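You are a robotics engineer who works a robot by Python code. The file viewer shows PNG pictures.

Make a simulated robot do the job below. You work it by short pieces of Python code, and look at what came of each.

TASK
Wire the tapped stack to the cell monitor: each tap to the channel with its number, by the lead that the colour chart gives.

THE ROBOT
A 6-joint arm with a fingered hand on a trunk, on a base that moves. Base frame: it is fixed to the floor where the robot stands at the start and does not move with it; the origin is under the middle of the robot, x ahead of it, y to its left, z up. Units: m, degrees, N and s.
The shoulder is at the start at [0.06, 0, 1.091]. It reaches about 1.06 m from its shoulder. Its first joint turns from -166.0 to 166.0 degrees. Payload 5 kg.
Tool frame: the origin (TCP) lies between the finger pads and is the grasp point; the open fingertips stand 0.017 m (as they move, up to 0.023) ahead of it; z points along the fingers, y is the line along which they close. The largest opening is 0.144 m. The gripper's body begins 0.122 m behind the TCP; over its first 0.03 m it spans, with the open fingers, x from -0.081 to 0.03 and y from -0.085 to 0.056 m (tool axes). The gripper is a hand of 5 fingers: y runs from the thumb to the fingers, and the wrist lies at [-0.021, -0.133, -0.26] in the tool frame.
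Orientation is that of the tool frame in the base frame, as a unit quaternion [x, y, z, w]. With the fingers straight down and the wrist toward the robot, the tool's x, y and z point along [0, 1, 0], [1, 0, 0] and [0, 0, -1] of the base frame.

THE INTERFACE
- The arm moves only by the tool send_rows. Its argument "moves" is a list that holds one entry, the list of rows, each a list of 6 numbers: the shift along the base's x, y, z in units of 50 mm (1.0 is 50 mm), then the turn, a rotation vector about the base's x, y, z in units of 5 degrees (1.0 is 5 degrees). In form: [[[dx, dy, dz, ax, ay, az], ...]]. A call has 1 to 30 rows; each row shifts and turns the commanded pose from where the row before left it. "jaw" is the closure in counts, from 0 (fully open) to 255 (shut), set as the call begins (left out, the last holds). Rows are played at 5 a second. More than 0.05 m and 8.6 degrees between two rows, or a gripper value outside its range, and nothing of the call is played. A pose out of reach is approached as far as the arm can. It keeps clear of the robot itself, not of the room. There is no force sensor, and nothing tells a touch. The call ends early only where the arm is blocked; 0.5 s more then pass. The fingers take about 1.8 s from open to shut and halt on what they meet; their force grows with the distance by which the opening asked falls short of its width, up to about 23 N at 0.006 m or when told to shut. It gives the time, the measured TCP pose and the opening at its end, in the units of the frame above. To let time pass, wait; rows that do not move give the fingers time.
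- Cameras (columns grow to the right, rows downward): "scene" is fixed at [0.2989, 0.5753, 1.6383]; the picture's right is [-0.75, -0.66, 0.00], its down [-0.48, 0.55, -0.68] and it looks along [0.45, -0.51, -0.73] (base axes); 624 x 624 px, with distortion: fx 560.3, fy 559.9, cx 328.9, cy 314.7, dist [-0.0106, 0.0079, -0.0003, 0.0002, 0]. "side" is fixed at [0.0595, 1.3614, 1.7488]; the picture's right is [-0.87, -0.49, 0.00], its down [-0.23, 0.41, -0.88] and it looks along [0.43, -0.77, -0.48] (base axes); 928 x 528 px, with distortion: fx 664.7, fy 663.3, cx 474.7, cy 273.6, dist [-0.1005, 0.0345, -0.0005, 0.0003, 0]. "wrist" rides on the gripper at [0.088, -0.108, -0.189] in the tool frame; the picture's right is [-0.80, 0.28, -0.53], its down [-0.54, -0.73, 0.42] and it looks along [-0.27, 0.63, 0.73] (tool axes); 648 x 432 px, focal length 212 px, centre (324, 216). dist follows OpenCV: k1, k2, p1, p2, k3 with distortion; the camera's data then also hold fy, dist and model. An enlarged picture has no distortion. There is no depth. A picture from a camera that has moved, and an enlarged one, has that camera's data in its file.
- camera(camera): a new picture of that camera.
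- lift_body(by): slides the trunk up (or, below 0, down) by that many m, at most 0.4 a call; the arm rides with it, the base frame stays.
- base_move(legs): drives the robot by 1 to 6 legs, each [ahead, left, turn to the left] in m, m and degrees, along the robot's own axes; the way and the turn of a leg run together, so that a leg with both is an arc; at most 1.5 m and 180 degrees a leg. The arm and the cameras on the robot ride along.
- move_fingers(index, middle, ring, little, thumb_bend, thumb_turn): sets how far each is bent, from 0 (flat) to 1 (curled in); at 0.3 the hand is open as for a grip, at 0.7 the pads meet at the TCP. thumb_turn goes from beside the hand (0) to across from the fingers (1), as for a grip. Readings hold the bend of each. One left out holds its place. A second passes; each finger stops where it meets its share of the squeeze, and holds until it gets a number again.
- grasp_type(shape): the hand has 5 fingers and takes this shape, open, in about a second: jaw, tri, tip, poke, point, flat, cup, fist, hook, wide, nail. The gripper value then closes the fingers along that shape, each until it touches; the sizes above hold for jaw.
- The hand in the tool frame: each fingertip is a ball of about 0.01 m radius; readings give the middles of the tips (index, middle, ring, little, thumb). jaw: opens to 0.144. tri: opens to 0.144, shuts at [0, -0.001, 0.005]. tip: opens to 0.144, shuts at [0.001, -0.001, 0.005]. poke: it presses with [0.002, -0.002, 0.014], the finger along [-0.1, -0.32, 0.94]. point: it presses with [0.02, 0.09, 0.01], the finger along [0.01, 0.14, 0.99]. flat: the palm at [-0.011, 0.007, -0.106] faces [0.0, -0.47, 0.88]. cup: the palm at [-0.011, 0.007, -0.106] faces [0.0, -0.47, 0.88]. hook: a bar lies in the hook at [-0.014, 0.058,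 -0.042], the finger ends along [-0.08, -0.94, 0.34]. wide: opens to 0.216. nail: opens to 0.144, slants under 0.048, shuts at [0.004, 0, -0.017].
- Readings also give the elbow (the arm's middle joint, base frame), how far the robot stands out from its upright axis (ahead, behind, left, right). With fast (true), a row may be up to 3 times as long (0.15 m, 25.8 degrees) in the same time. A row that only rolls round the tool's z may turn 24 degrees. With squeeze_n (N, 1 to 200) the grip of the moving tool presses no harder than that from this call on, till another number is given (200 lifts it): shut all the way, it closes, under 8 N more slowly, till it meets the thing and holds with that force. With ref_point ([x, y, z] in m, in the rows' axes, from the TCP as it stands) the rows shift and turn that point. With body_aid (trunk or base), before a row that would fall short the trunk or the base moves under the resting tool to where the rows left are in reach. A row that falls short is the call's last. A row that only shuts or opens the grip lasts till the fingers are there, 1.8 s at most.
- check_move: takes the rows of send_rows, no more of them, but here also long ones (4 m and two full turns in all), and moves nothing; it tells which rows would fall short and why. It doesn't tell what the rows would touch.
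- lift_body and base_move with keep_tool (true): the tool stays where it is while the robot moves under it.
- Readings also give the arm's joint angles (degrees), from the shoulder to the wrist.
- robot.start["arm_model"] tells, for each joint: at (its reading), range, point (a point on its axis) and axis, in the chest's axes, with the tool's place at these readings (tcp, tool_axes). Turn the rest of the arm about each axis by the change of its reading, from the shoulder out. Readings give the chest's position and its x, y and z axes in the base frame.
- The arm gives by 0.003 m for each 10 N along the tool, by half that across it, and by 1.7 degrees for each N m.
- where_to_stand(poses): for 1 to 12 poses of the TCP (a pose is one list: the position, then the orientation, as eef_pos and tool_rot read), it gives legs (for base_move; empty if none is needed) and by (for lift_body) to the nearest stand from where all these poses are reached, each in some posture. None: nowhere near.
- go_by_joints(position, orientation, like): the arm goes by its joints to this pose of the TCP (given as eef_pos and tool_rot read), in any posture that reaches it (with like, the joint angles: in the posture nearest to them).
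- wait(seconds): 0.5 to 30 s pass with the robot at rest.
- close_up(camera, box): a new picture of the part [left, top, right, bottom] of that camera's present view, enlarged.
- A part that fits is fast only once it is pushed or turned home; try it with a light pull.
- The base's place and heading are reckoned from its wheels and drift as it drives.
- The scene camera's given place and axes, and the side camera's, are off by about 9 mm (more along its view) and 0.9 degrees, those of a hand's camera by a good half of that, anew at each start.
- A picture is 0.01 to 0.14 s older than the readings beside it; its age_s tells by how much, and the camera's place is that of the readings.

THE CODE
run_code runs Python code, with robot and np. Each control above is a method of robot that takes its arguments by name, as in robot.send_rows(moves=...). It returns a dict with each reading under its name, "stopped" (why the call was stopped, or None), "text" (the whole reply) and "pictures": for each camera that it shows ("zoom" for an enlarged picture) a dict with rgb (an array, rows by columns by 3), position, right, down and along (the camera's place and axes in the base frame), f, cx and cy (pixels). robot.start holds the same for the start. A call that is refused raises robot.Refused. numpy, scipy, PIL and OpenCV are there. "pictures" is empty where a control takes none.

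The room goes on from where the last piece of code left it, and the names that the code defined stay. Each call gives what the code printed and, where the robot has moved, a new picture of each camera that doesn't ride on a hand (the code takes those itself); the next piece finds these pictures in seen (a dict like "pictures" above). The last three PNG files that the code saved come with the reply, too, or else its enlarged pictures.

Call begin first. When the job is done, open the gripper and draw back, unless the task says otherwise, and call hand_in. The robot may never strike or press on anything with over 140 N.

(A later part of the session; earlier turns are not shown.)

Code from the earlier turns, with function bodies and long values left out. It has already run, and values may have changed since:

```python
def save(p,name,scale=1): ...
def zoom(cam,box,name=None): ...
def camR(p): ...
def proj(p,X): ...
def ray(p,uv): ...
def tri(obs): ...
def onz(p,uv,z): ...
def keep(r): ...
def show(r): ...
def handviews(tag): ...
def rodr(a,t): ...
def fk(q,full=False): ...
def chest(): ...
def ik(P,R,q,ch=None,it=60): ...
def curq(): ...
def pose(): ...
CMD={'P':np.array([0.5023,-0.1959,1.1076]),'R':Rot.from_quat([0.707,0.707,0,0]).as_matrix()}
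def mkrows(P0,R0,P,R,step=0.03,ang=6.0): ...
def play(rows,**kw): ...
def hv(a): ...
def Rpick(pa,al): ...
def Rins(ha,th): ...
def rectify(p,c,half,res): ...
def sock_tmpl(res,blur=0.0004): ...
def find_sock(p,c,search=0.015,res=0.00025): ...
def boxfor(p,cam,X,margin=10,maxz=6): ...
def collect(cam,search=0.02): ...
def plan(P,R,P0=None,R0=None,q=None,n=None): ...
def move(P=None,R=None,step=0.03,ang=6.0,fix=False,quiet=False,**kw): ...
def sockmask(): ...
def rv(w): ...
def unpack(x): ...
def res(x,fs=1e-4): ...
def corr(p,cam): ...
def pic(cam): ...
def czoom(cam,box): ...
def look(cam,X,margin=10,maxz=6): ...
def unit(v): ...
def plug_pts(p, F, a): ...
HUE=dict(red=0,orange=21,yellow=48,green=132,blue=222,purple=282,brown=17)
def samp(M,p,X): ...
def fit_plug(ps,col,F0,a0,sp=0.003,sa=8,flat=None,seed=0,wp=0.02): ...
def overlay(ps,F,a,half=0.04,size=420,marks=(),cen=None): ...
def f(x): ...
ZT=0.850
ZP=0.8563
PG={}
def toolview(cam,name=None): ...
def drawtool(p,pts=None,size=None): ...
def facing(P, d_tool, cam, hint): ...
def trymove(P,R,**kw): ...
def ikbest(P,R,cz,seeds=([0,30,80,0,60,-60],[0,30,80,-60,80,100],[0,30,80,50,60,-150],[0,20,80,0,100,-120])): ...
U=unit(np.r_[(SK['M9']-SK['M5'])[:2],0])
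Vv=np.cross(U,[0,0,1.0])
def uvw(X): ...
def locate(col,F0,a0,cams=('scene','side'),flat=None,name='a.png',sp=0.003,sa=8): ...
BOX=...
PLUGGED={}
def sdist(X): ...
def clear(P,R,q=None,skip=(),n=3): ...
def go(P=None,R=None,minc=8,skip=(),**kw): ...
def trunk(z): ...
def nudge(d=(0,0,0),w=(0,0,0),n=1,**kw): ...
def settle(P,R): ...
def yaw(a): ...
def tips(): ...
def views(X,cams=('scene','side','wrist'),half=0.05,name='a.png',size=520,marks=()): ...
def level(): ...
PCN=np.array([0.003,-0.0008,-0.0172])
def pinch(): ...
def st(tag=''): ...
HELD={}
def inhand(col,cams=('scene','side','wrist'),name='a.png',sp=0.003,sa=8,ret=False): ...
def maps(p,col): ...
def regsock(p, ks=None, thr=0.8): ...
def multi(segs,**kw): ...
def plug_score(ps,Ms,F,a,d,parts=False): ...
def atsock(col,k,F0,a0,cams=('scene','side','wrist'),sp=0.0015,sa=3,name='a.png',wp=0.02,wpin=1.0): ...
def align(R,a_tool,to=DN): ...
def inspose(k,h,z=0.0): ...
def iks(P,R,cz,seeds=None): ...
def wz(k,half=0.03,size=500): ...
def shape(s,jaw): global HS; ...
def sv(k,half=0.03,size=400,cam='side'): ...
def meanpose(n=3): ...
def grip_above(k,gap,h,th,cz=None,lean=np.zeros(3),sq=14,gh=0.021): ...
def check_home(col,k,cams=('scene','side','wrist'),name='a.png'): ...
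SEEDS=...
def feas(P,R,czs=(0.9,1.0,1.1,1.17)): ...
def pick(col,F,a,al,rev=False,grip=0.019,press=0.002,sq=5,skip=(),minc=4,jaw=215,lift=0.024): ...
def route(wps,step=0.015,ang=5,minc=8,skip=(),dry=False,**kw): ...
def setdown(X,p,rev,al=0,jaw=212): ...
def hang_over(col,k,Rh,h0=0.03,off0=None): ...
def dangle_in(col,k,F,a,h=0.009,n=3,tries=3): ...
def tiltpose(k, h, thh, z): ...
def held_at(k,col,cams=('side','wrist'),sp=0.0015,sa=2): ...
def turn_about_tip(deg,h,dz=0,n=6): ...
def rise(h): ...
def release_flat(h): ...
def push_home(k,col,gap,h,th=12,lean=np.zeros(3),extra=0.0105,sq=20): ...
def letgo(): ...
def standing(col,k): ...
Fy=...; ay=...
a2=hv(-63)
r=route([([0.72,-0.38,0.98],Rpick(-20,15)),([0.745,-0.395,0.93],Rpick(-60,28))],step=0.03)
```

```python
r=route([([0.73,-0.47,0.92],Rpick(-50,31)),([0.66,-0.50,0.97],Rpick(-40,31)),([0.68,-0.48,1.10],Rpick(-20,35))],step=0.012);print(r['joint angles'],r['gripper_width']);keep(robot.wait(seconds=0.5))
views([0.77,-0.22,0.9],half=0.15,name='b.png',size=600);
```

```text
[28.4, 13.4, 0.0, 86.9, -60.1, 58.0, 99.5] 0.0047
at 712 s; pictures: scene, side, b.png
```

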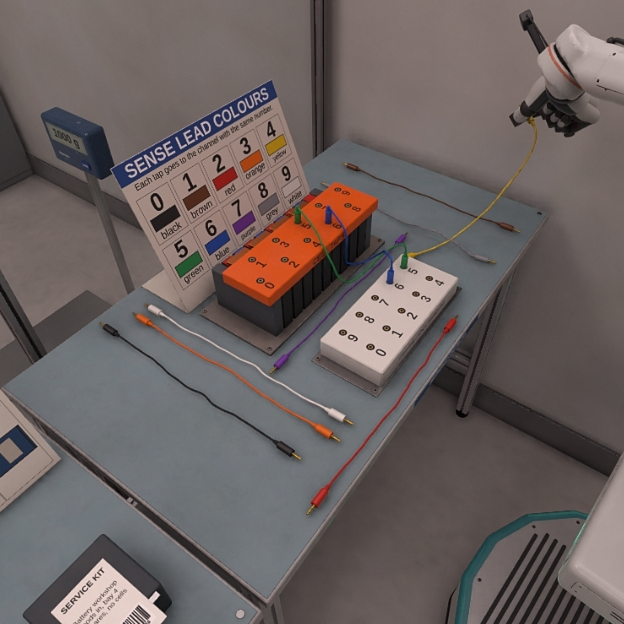

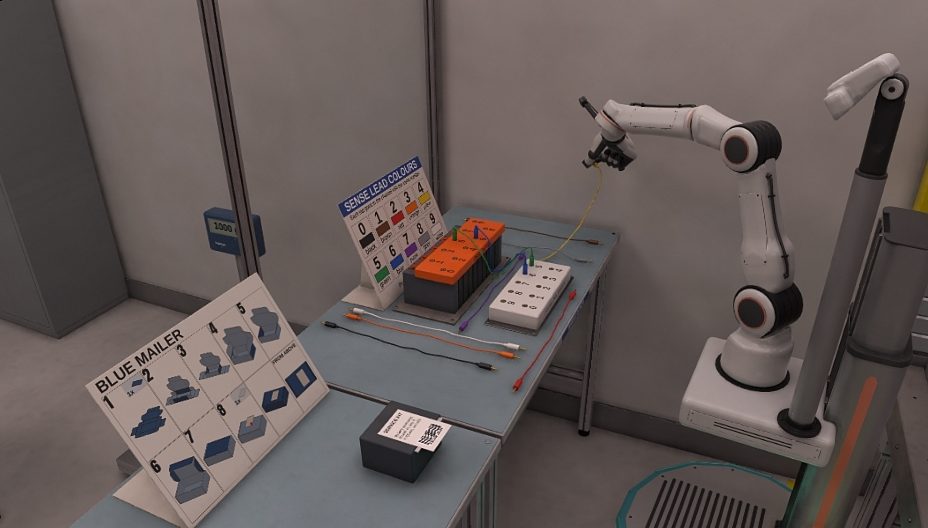

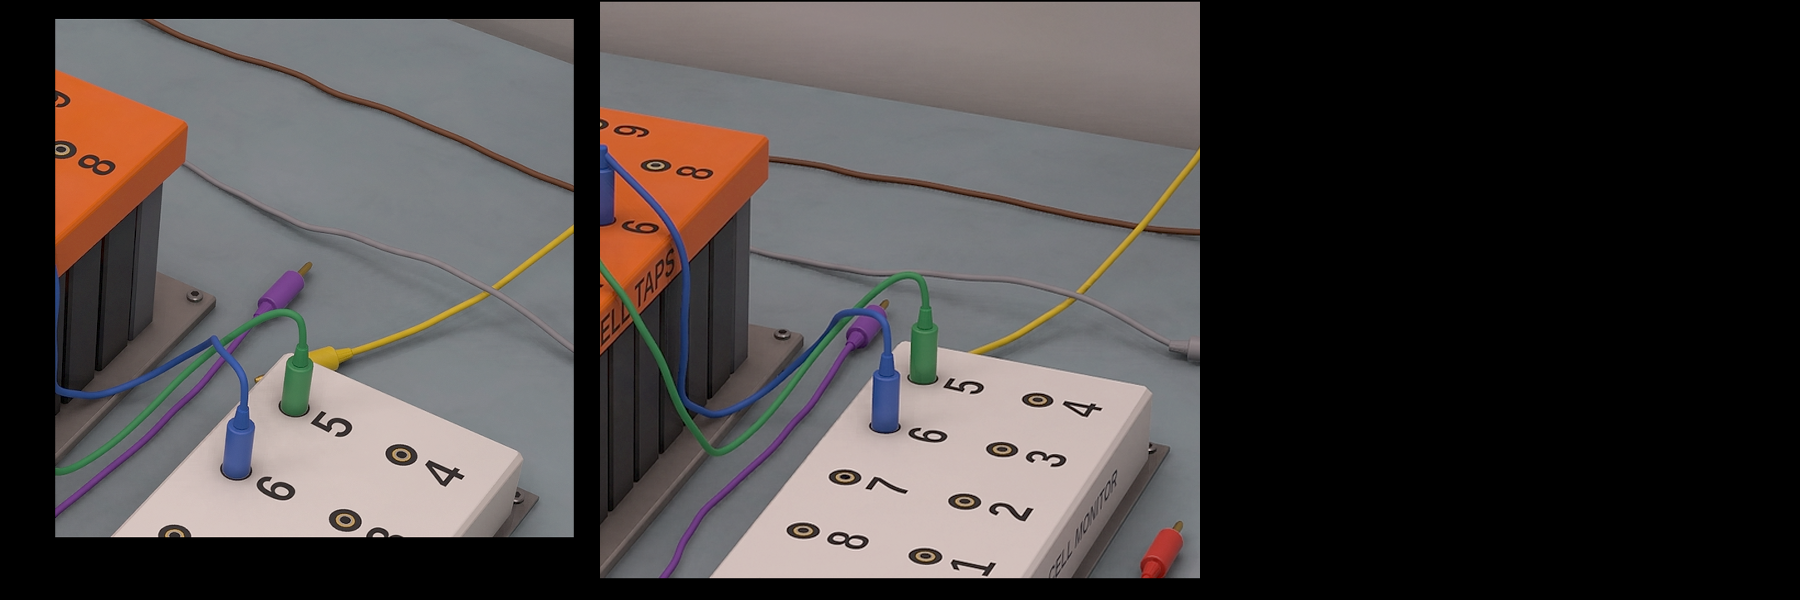

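```python
st()
print(HELD, PLUGGED, BOX)
save(pic('scene'),'s.png',1.5)
save(pic('side'),'d.png',1.2)
views(np.array([0.73,-0.29,0.88]),cams=('scene','side','wrist'),half=0.17,name='a.png',size=620)
```

```text
 pinch [ 0.6755 -0.4755  1.1151] h 264.0 266.1 w 0.0047 [0.0048, 0.0115, -0.0155] [0.0044, -0.0163, -0.0184] cmd-meas [-0.4 -0.2  1.4] [0.1 0.3 0.1]
{'F': array([ 0.0175, -0.0035, -0.003 ]), 'a': array([0.8754, 0.0069, 0.4834]), 'im': array([[[146, 136, 133],
        [147, 136, 133],
        [147, 136, 133],
        ...,
        [  0,   0,   0],
        [  0,   0,   0],
        [  0,   0,   0]],

       [[146, 136, 132],
        [147, 136, 132],
        [148, 136, 133],
        ...,
        [  0,   0,   0],
        [  0,   0,   0],
        [  0,   0,   0]],

       [[147, 136, 132],
        [147, 136, 132],
        [148, 137, 133],
        ...,
        [  0,   0,   0],
        [  0,   0,   0],
        [  0,   0,   0]],

       ...,

       [[ 81,  86,  88],
        [ 81,  86,  87],
        [ 81,  86,  88],
        ...,
        [  0,   0,   0],
        [  0,   0,   0],
        [  0,   0,   0]],

       [[ 82,  86,  88],
        [ 82,  86,  87],
        [ 82,  86,  88],
        ...,
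        [  0,   0,   0],
        [  0,   0,   0],
        [  0,   0,   0]],

       [[ 83,  87,  88],
        [ 83,  86,  88],
        [ 83,  86,  88],
        ...,
        [  0,   0,   0],
        [  0,   0,   0],
        [  0,   0,   0]]], shape=(420, 1260, 3), dtype=uint8), 'col': 'yellow'} {'M5': 'green', 'T5': 'green', 'M6': 'blue', 'T6': 'blue'} {'table': ([0.545, -0.64, 0.5], [1.14, 1.2, 0.85]), 'monitor': ([0.604, -0.26, 0.85], [0.733, 0.028, 0.8955]), 'lid': ([0.814, -0.292, 0.957], [0.924, 0.059, 0.9775]), 'stack': ([0.825, -0.28, 0.85], [0.963, 0.046, 0.962]), 'wall': ([-1, -2, 0], [3, -0.69, 3]), 'box': ([0.56, 0.5, 0.85], [0.75, 0.75, 0.94])}
at 712 s; pictures: s.png, d.png, a.png
```

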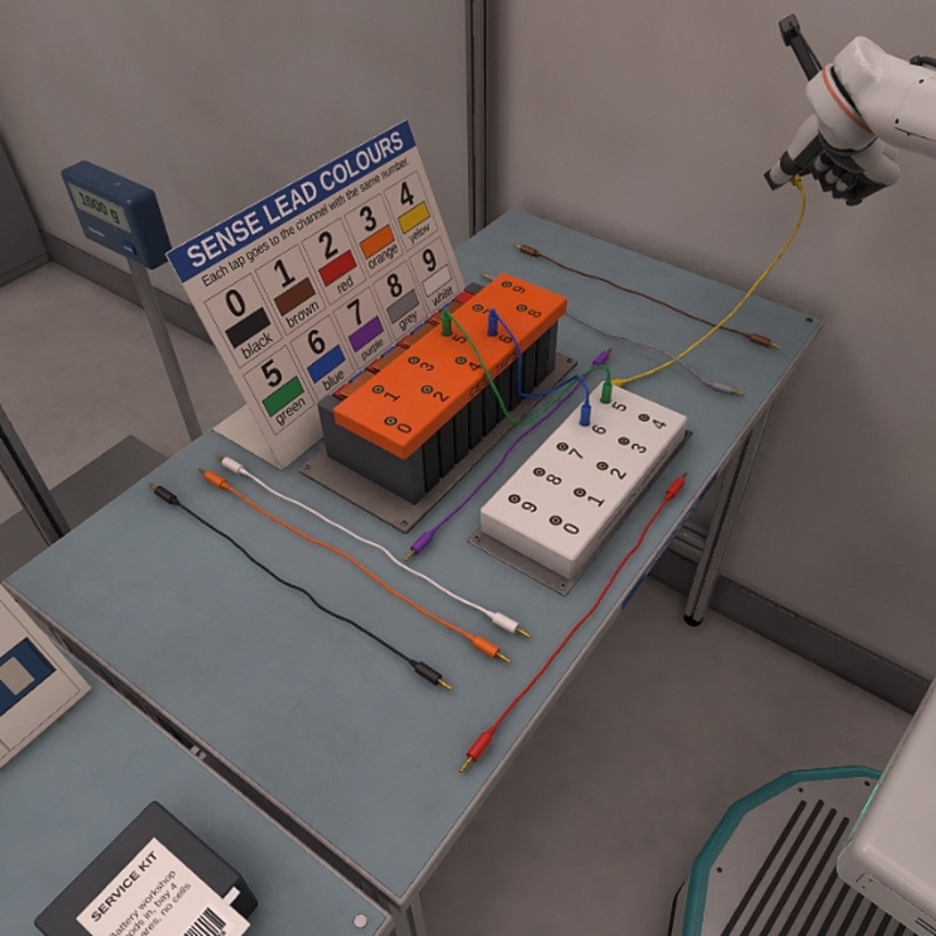

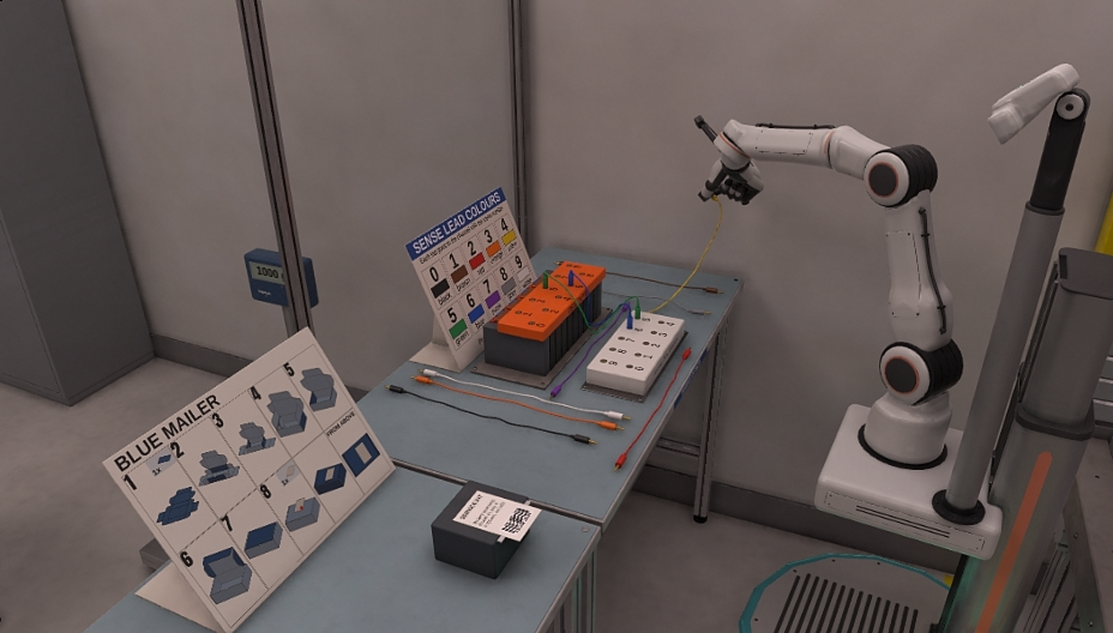

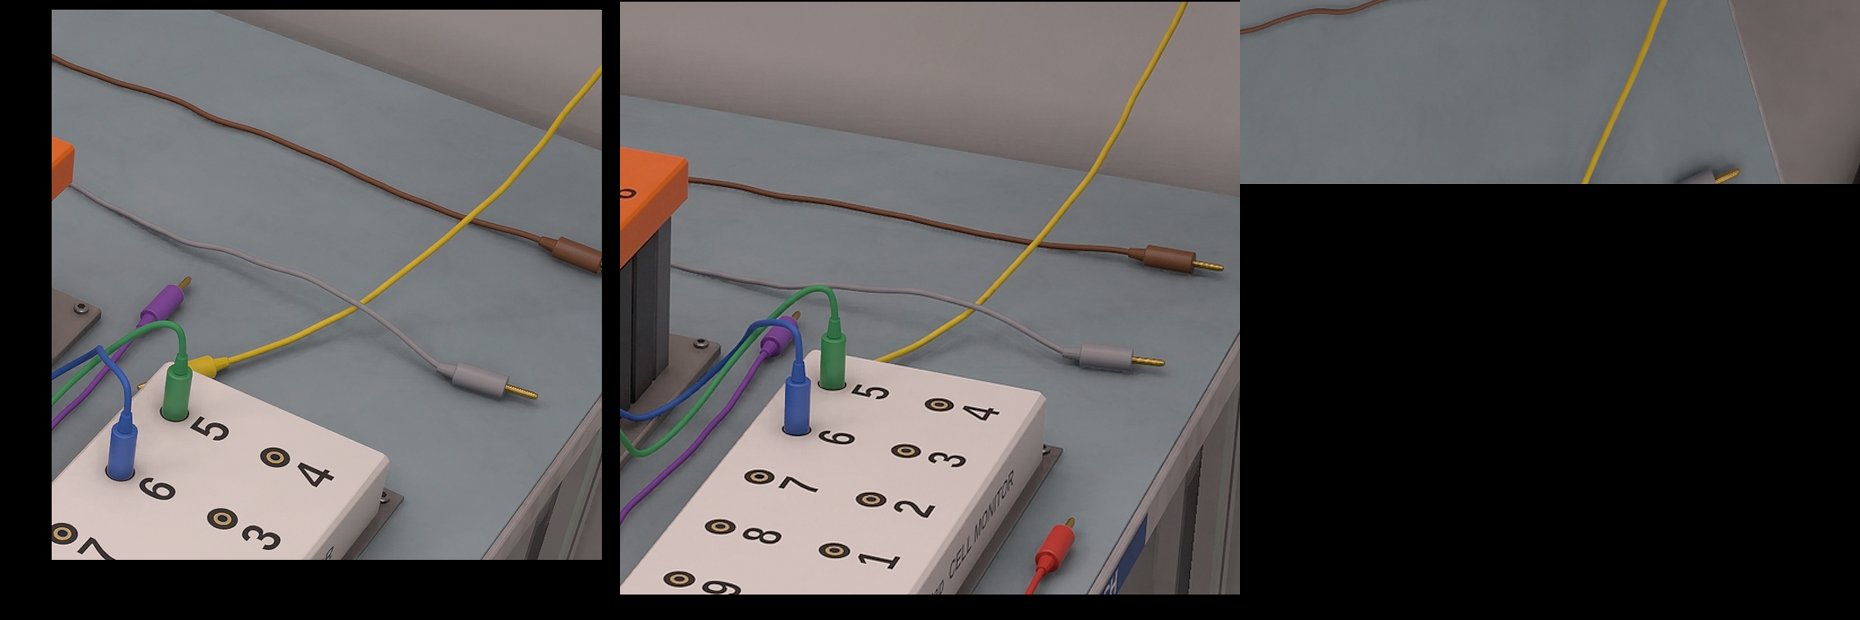

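```python
print(HUE, U, Vv, SEEDS)
print({k:(v[0].round(4),round(yaw(v[1]))) for k,v in PG.items()})
```

```text
{'red': 0, 'orange': 21, 'yellow': 48, 'green': 132, 'blue': 222, 'purple': 282, 'brown': 17} [-0.0954  0.9954  0.    ] [ 0.9954  0.0954 -0.    ] ([20, 30, 80, -60, 80, 100], [20, 30, 80, -80, 130, 130], [20, 30, 80, 20, 90, -80], [20, 40, 60, 0, 120, -120], [0, 30, 80, 0, 60, 0], [0, 10, 110, 50, 40, -40])
{('green', 0): (array([0.6063, 0.3613, 0.8563]), 178), ('green', 1): (array([1.0556, 0.3701, 0.8563]), 3), ('black', 0): (array([0.628 , 0.2776, 0.8563]), -175), ('black', 1): (array([1.0718, 0.3137, 0.8563]), 6), ('orange', 0): (array([0.6036, 0.2129, 0.8563]), -172), ('orange', 1): (array([1.0449, 0.2559, 0.8563]), 5), ('white', 0): (array([0.6078, 0.178 , 0.8563]), -170), ('white', 1): (array([1.0518, 0.2298, 0.8563]), 5), ('red', 0): (array([0.5454, 0.3166, 0.8563]), 99), ('red', 1): (array([ 0.5885, -0.1314,  0.8563]), -81), ('purple', 0): (array([0.7653, 0.1645, 0.8563]), 103), ('purple', 1): (array([ 0.8113, -0.2781,  0.8563]), -77), ('yellow', 0): (array([0.7557, 0.0348, 0.8563]), 101), ('yellow', 1): (array([ 0.8007, -0.4139,  0.8563]), -78), ('grey', 0): (array([ 0.6245, -0.32  ,  0.8563]), -177), ('brown', 0): (array([ 0.6425, -0.4652,  0.8563]), -173), ('brown', 1): (array([ 1.0854, -0.4232,  0.8563]), 9), ('blue', 0): (array([ 0.6781, -0.5142,  0.8563]), -174), ('blue', 1): (array([ 1.1212, -0.4695,  0.8563]), 5)}
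at 712 s; pictures: none, as the robot has not moved
```

```python
R=CMD['R']
for P in ([0.68,-0.52,1.11],[0.68,-0.54,1.12],[0.68,-0.54,1.16],[0.68,-0.54,1.2]):
    print(P,clear(np.array(P),R,ik(P,R,curq())[0]))
route([([0.68,-0.54,1.11],R),([0.68,-0.54,1.15],R)],step=0.006)
st()
_=views(np.array([0.72,-0.33,0.88]),cams=('scene','side'),half=0.15,name='a.png',size=620)
```

```text
[0.68, -0.52, 1.11] [(50, 'iPIP', 'wall'), (65, 'iDIP', 'wall'), (73, 'mPIP', 'wall')]
[0.68, -0.54, 1.12] [(30, 'iPIP', 'wall'), (45, 'iDIP', 'wall'), (54, 'mPIP', 'wall')]
[0.68, -0.54, 1.16] [(30, 'iPIP', 'wall'), (45, 'iDIP', 'wall'), (54, 'mPIP', 'wall')]
[0.68, -0.54, 1.2] [(30, 'iPIP', 'wall'), (45, 'iDIP', 'wall'), (54, 'mPIP', 'wall')]
 pinch [ 0.6767 -0.5356  1.1654] h 315.1 315.7 w 0.0052 [0.0048, 0.0115, -0.0155] [0.0033, -0.0159, -0.0173] cmd-meas [-1.7 -0.2  0.3] [0.1 0.2 0.2]
at 717 s; pictures: scene, side, a.png
```

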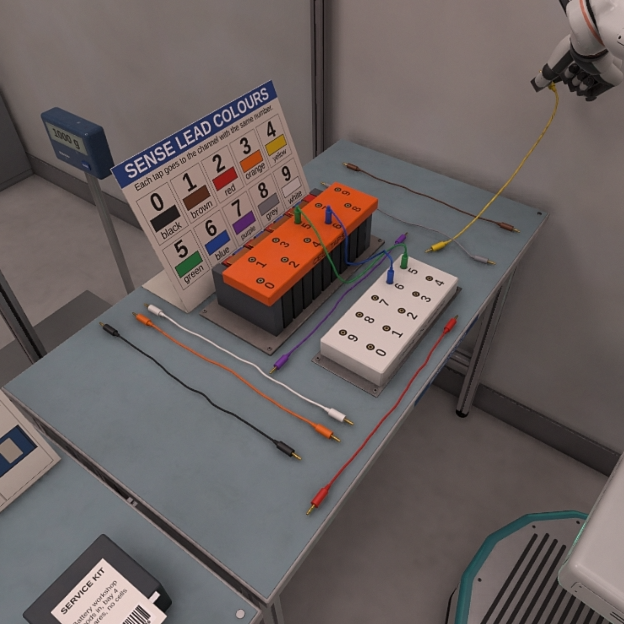

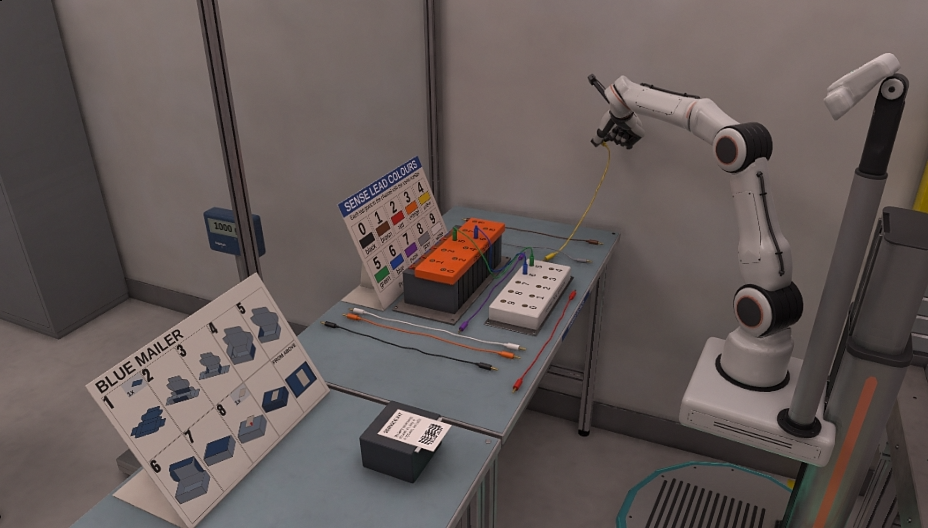

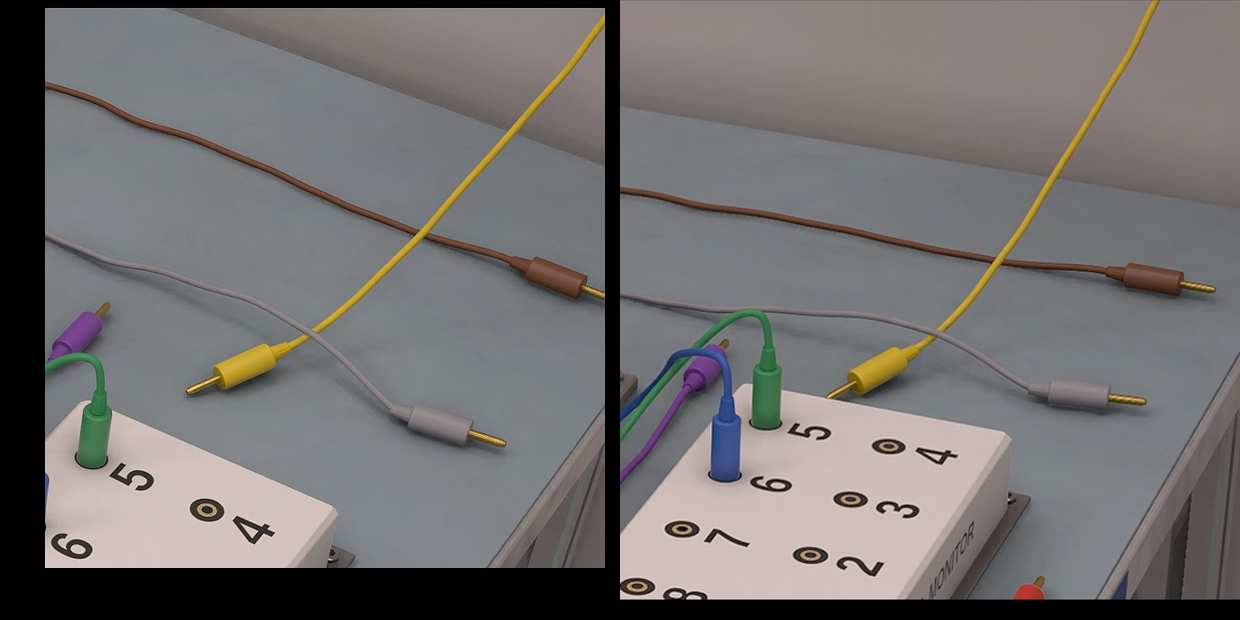

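```python
route([([0.68,-0.545,1.22],R)],step=0.005)
st()
_=views(np.array([0.72,-0.36,0.89]),cams=('scene','side'),half=0.15,name='a.png',size=620)
```

```text
pinch [ 0.6779 -0.5423  1.2376] h 386.6 388.6 w 0.0051 [0.0048, 0.0115, -0.0155] [0.0043, -0.0162, -0.0183] cmd-meas [-2.8  1.6 -1.2] [0.1 0.3 0.1]
at 721 s; pictures: scene, side, a.png
```

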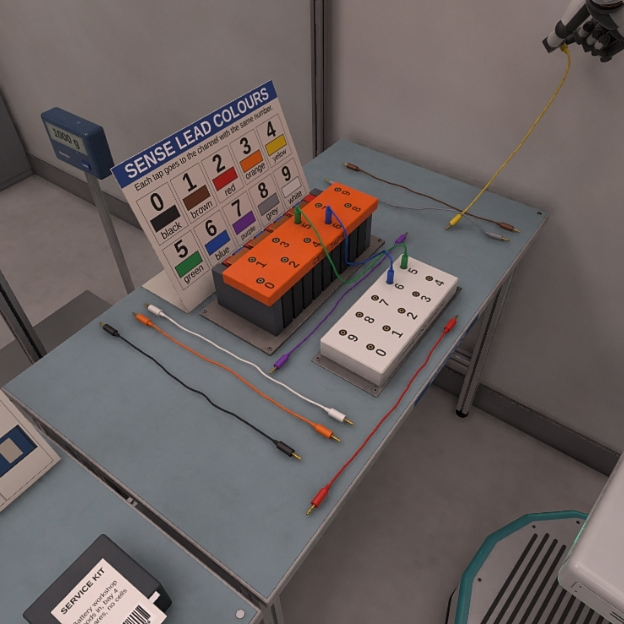

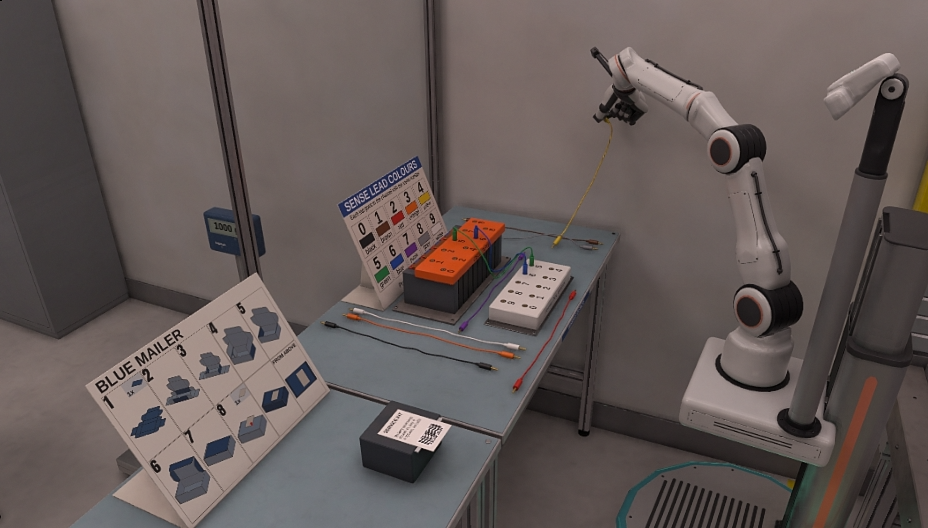

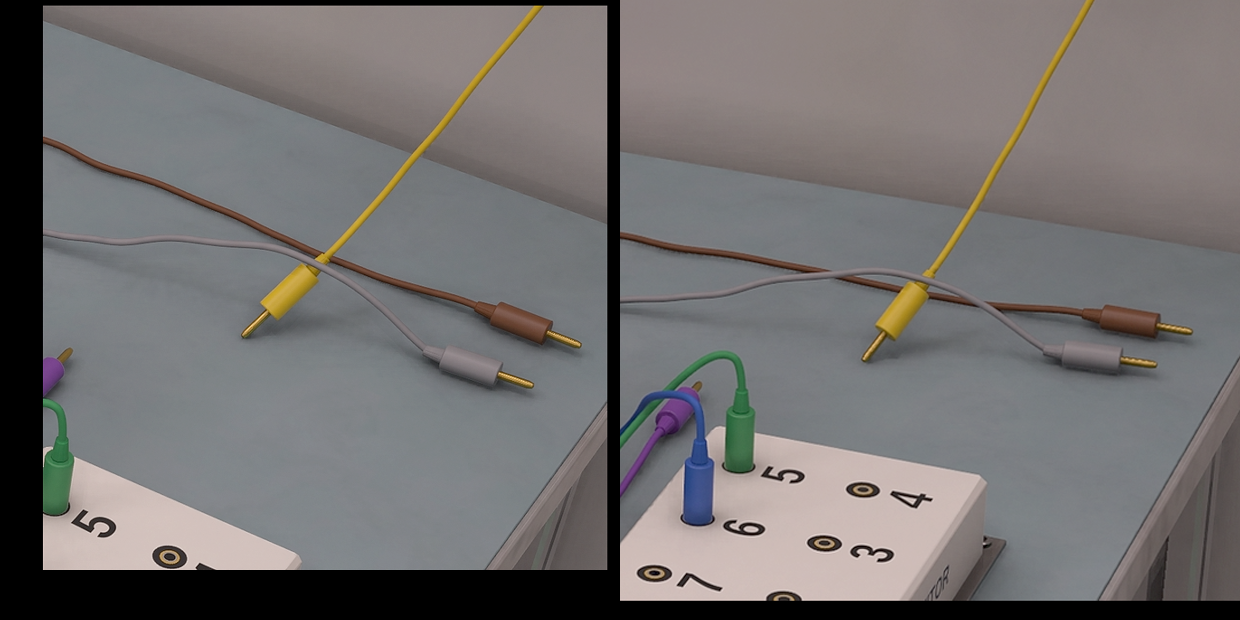

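```python
route([([0.69,-0.47,1.255],R),([0.70,-0.40,1.272],R),([0.705,-0.35,1.275],R)],step=0.008)
keep(robot.wait(seconds=1))
st()
_=views(np.array([0.72,-0.36,0.89]),cams=('scene','side'),half=0.15,name='a.png',size=620)
```

```text
pinch [ 0.7008 -0.346   1.2897] h 439.1 440.3 w 0.0036 [0.0053, 0.0104, -0.0149] [0.0039, -0.0155, -0.0173] cmd-meas [-0.2  0.3  1.1] [0.1 0.3 0.1]
at 729 s; pictures: scene, side, a.png
```

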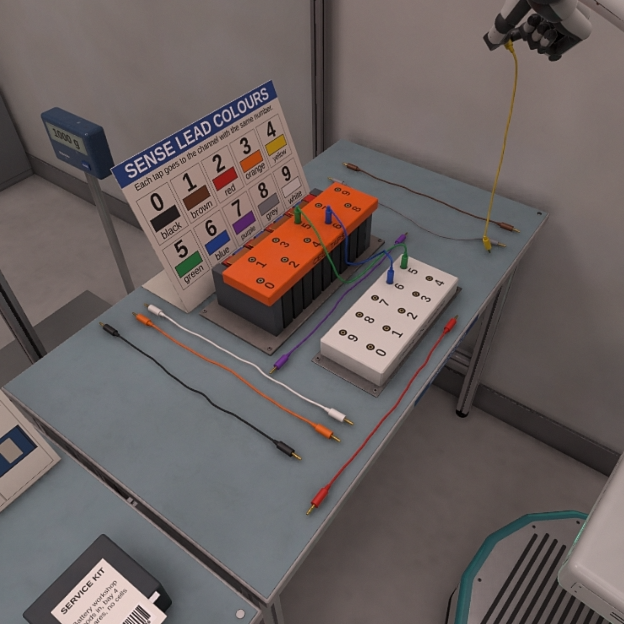

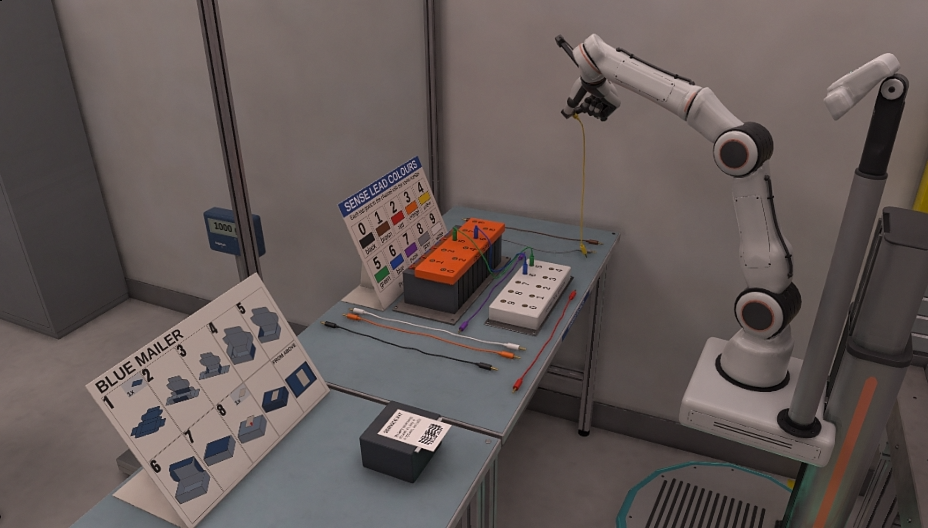

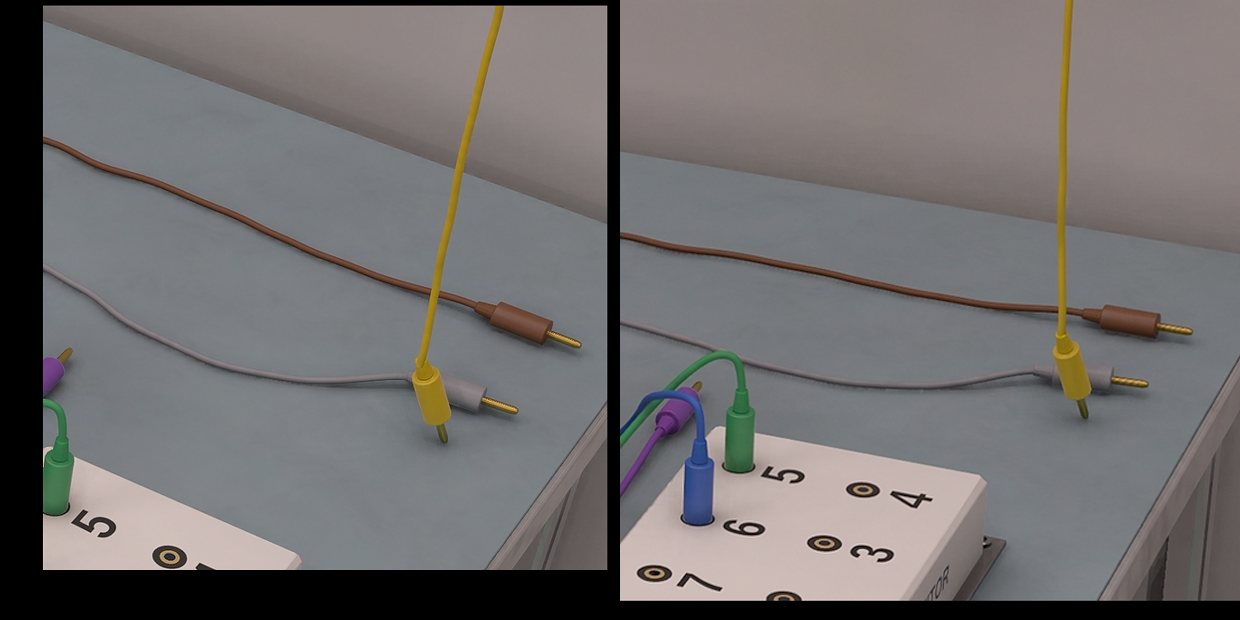

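```python
route([([0.705,-0.35,1.30],R)],step=0.008)
keep(robot.wait(seconds=2))
inhand('yellow')
print(curq(),chest()[0])
for p,al in ((50,90),(55,100),(50,110),(40,90),(30,90),(60,90),(0,90)):
    print(p,al,[ (cz,(lambda q:None if q is None else q.round().tolist())(ikbest(np.array([0.86,-0.02,1.45]),Rpick(p,al),cz,SEEDS))) for cz in (1.0,1.1)])
```

```text
inhand F [18.6 -0.8 -4.2] theta 83.2 side -1.2 grip at -15.3 off [  1.2  -2.1 -10.1] w 0.0029 [(0.03, 0.36), (0.02, 0.37), (1.08, 0.62)]
[ 14.   15.6  55.5 -70.8  97.1  75.4] [ 0.0407 -0.0496  1.0002]
50 90 [(1.0, [10.0, 9.0, 74.0, 68.0, 27.0, 9.0]), (1.1, [10.0, 8.0, 90.0, 101.0, 28.0, -27.0])]
55 100 [(1.0, [12.0, 11.0, 78.0, 96.0, 34.0, -16.0]), (1.1, [12.0, 11.0, 92.0, 114.0, 41.0, -41.0])]
50 110 [(1.0, [8.0, 10.0, 86.0, 131.0, 33.0, -44.0]), (1.1, [8.0, 12.0, 98.0, 139.0, 46.0, -61.0])]
40 90 [(1.0, [5.0, 5.0, 79.0, 49.0, 11.0, 36.0]), (1.1, [5.0, 4.0, 94.0, 135.0, 13.0, -52.0])]
30 90 [(1.0, [-1.0, 4.0, 81.0, -61.0, 12.0, 145.0]), (1.1, None)]
60 90 [(1.0, [15.0, 15.0, 67.0, 68.0, 44.0, 2.0]), (1.1, [15.0, 13.0, 83.0, 87.0, 44.0, -22.0])]
0 90 [(1.0, [-18.0, 14.0, 68.0, -102.0, 65.0, 153.0]), (1.1, [-18.0, 12.0, 84.0, -112.0, 65.0, 171.0])]
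at 734 s; pictures: scene, side, a.png
```

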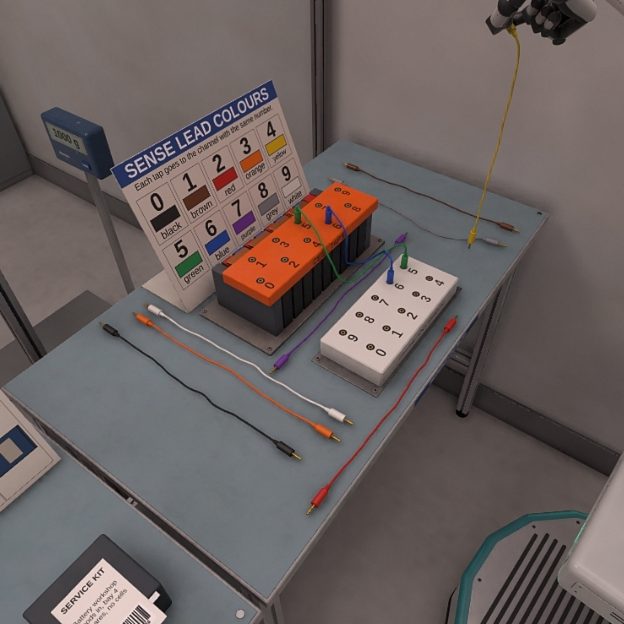

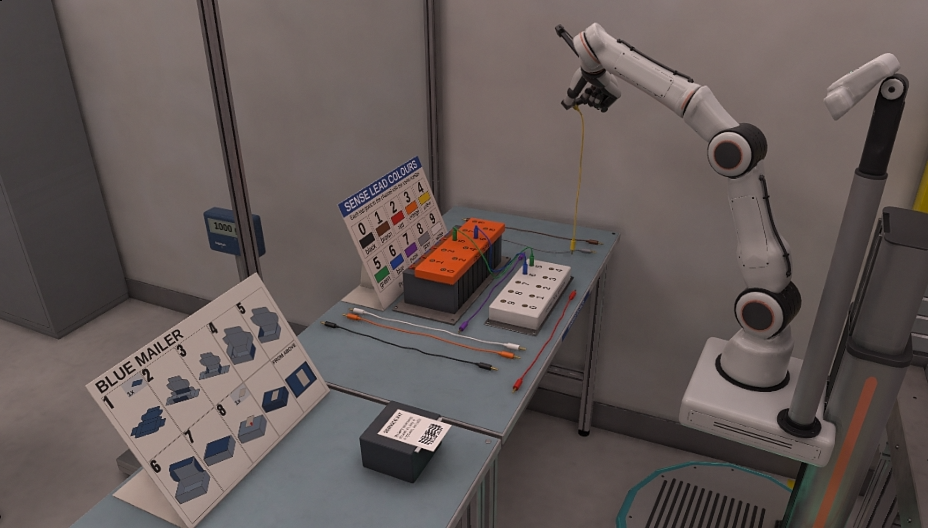

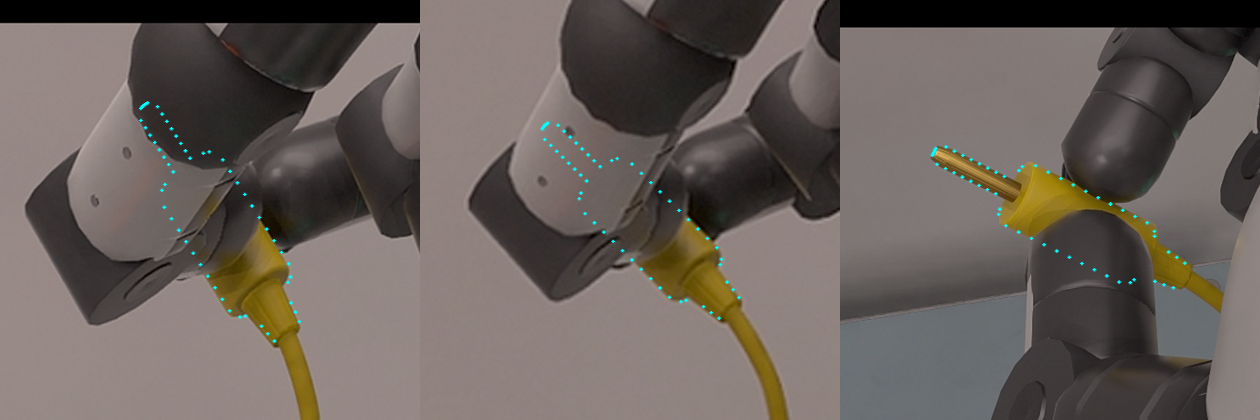

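```python
for X in ([0.9,-0.385],[0.95,-0.385]):
    for p in (-30,-15,0):
        R_=Rpick(p,31);P=np.r_[X,ZT+0.012]-R_@PCN
        print(X,p,feas(P,R_,(1.0,)),clear(P,R_,skip=('table',),n=2))
try:
    route([([0.68,-0.30,1.29],CMD['R']),([0.74,-0.33,1.2],CMD['R']),([0.85,-0.37,1.05],Rpick(-15,31)),([0.94,-0.385,0.90],Rpick(-15,31))],dry=True)
except Exception as e: print(e)
_=views(np.array([0.9,-0.38,0.86]),cams=('scene','side'),half=0.2,name='a.png',size=620,marks=[[0.9,-0.385,0.85],[0.95,-0.385,0.85]])
```

```text
[0.9, -0.385] -30 (1.0, [12, 69, 32, -72, 85, 107]) [(25, 'wrist', 'lid'), (31, 'heel', 'lid')]
[0.9, -0.385] -15 (1.0, [14, 56, 54, -67, 61, 112]) [(37, 'wrist', 'lid'), (51, 'heel', 'lid')]
[0.9, -0.385] 0 (1.0, [18, 50, 65, -61, 42, 107]) [(68, 'wrist', 'lid'), (80, 'heel', 'lid')]
[0.95, -0.385] -30 None [(25, 'wrist', 'lid'), (35, 'heel', 'lid')]
[0.95, -0.385] -15 (1.0, [13, 73, 23, -65, 74, 96]) [(26, 'wrist', 'lid'), (43, 'wrist', 'stack')]
[0.95, -0.385] 0 (1.0, [17, 61, 46, -56, 50, 96]) [(41, 'wrist', 'lid'), (63, 'wrist', 'stack')]
[ 0.68 -0.3   1.29] [  9.   8.  67. -74.  98.  81.] (243, 'iPIP', 'wall')
[ 0.74 -0.33  1.2 ] [ 11.  15.  70. -70.  86.  92.] (234, 'iPIP', 'wall')
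[ 0.85 -0.37  1.05] [ 14.  37.  58. -64.  74.  94.] (124, 'tIP', 'lid')
[ 0.94  -0.385  0.9  ] [ 13.  64.  33. -65.  73.  96.] (41, 'arm', 'lid')
at 737 s; pictures: a.png
```

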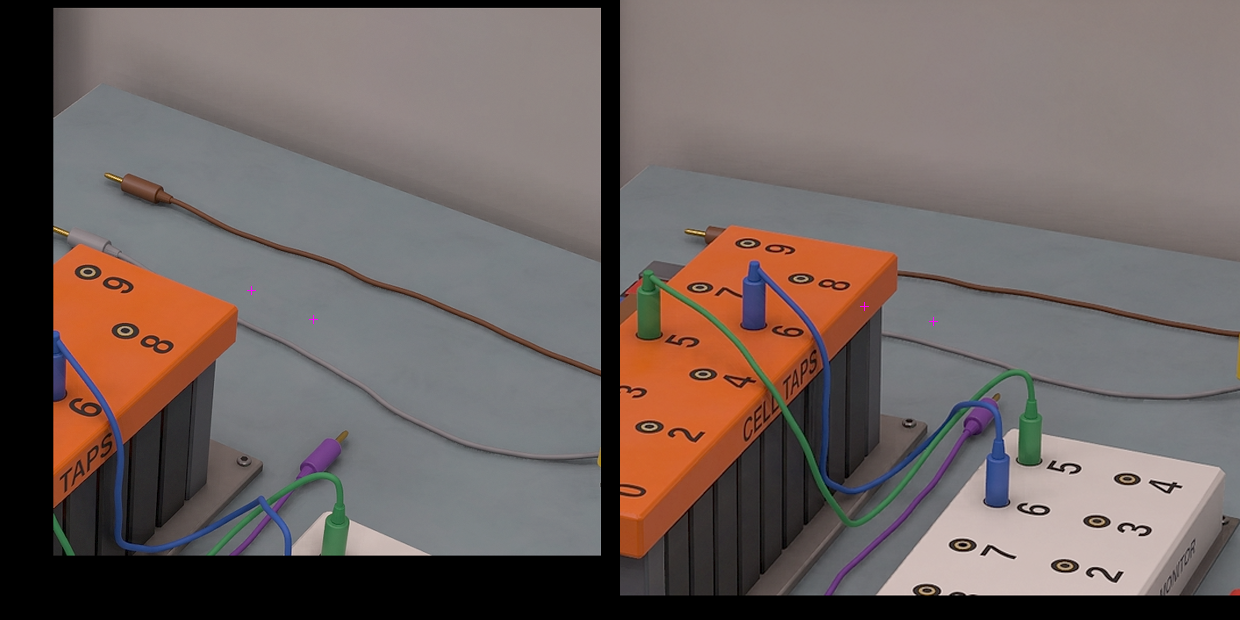

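```python
Rl=Rpick(0,31)
route([([0.68,-0.30,1.295],CMD['R']),([0.69,-0.31,1.26],CMD['R']),([0.72,-0.39,1.17],Rpick(-10,33)),([0.80,-0.41,1.05],Rl),([0.89,-0.395,0.92],Rl)],step=0.012)
st()
_=views(np.array([0.78,-0.35,0.86]),cams=('scene','side'),half=0.2,name='a.png',size=620,marks=[[0.9,-0.385,0.85]])
```

```text
pinch [ 0.8837 -0.3922  0.9351] h 84.2 85.9 w 0.0023 [0.0043, 0.0102, -0.0149] [0.0032, -0.0162, -0.0175] cmd-meas [1.1 0.2 0.7] [-0.1  0.3 -0. ]
at 751 s; pictures: scene, side, a.png
```

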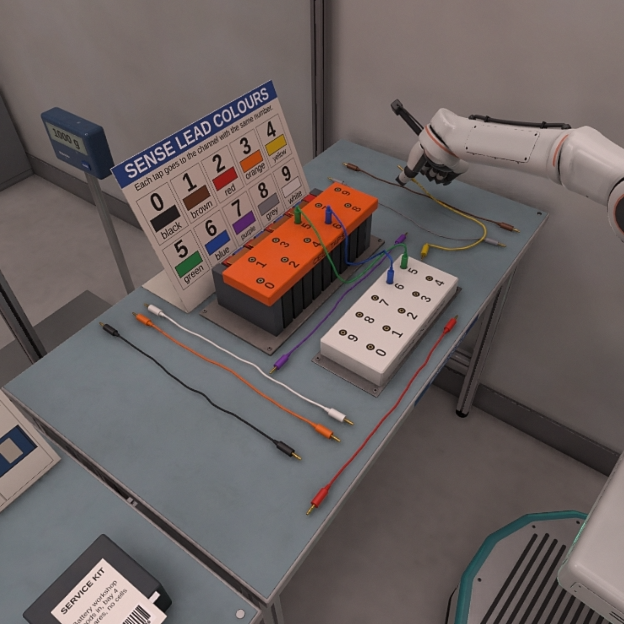

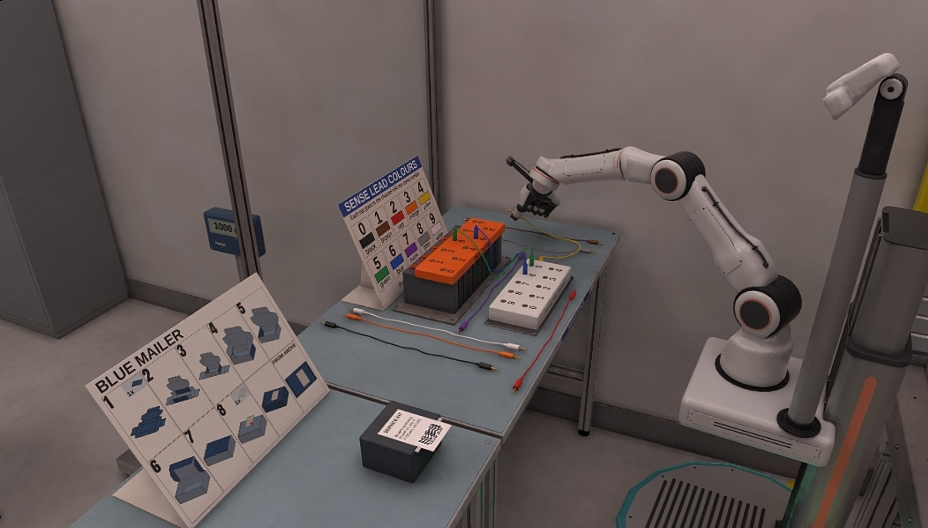

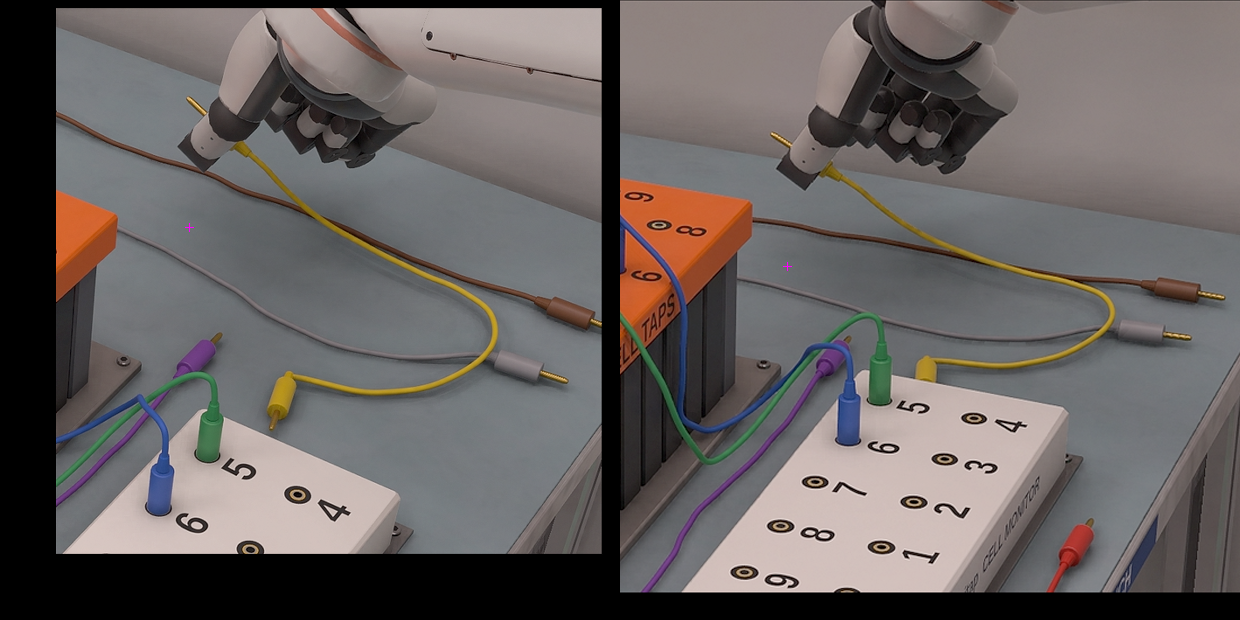

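```python
P=np.r_[0.89,-0.39,ZT+0.016]-Rl@PCN
route([(P+[0,0,0.02],Rl)],minc=5);go(P,Rl,step=0.004,minc=-5);st('set')
nudge(n=2,jaw=215);nudge([0,0,0.05],n=5)
keep(robot.wait(seconds=1))
F,a=locate('yellow',np.array([0.908,-0.39,ZP]),hv(0),cams=('scene','side','wrist'),sp=0.005,sa=10)
```

```text
set pinch [ 0.8916 -0.3886  0.8654] h 14.8 16.1 w 0.0025 [0.0043, 0.0102, -0.0149] [0.0041, -0.0164, -0.0166] cmd-meas [ 0.1  0.9 -0.1] [0.  0.2 0. ]
yellow F [ 0.9105 -0.3872  0.8569] yaw 9.5 elev 0.2 [(0.95, 0.78), (0.9, 0.75), (1.09, 0.25)]
at 759 s; pictures: scene, side, a.png
```

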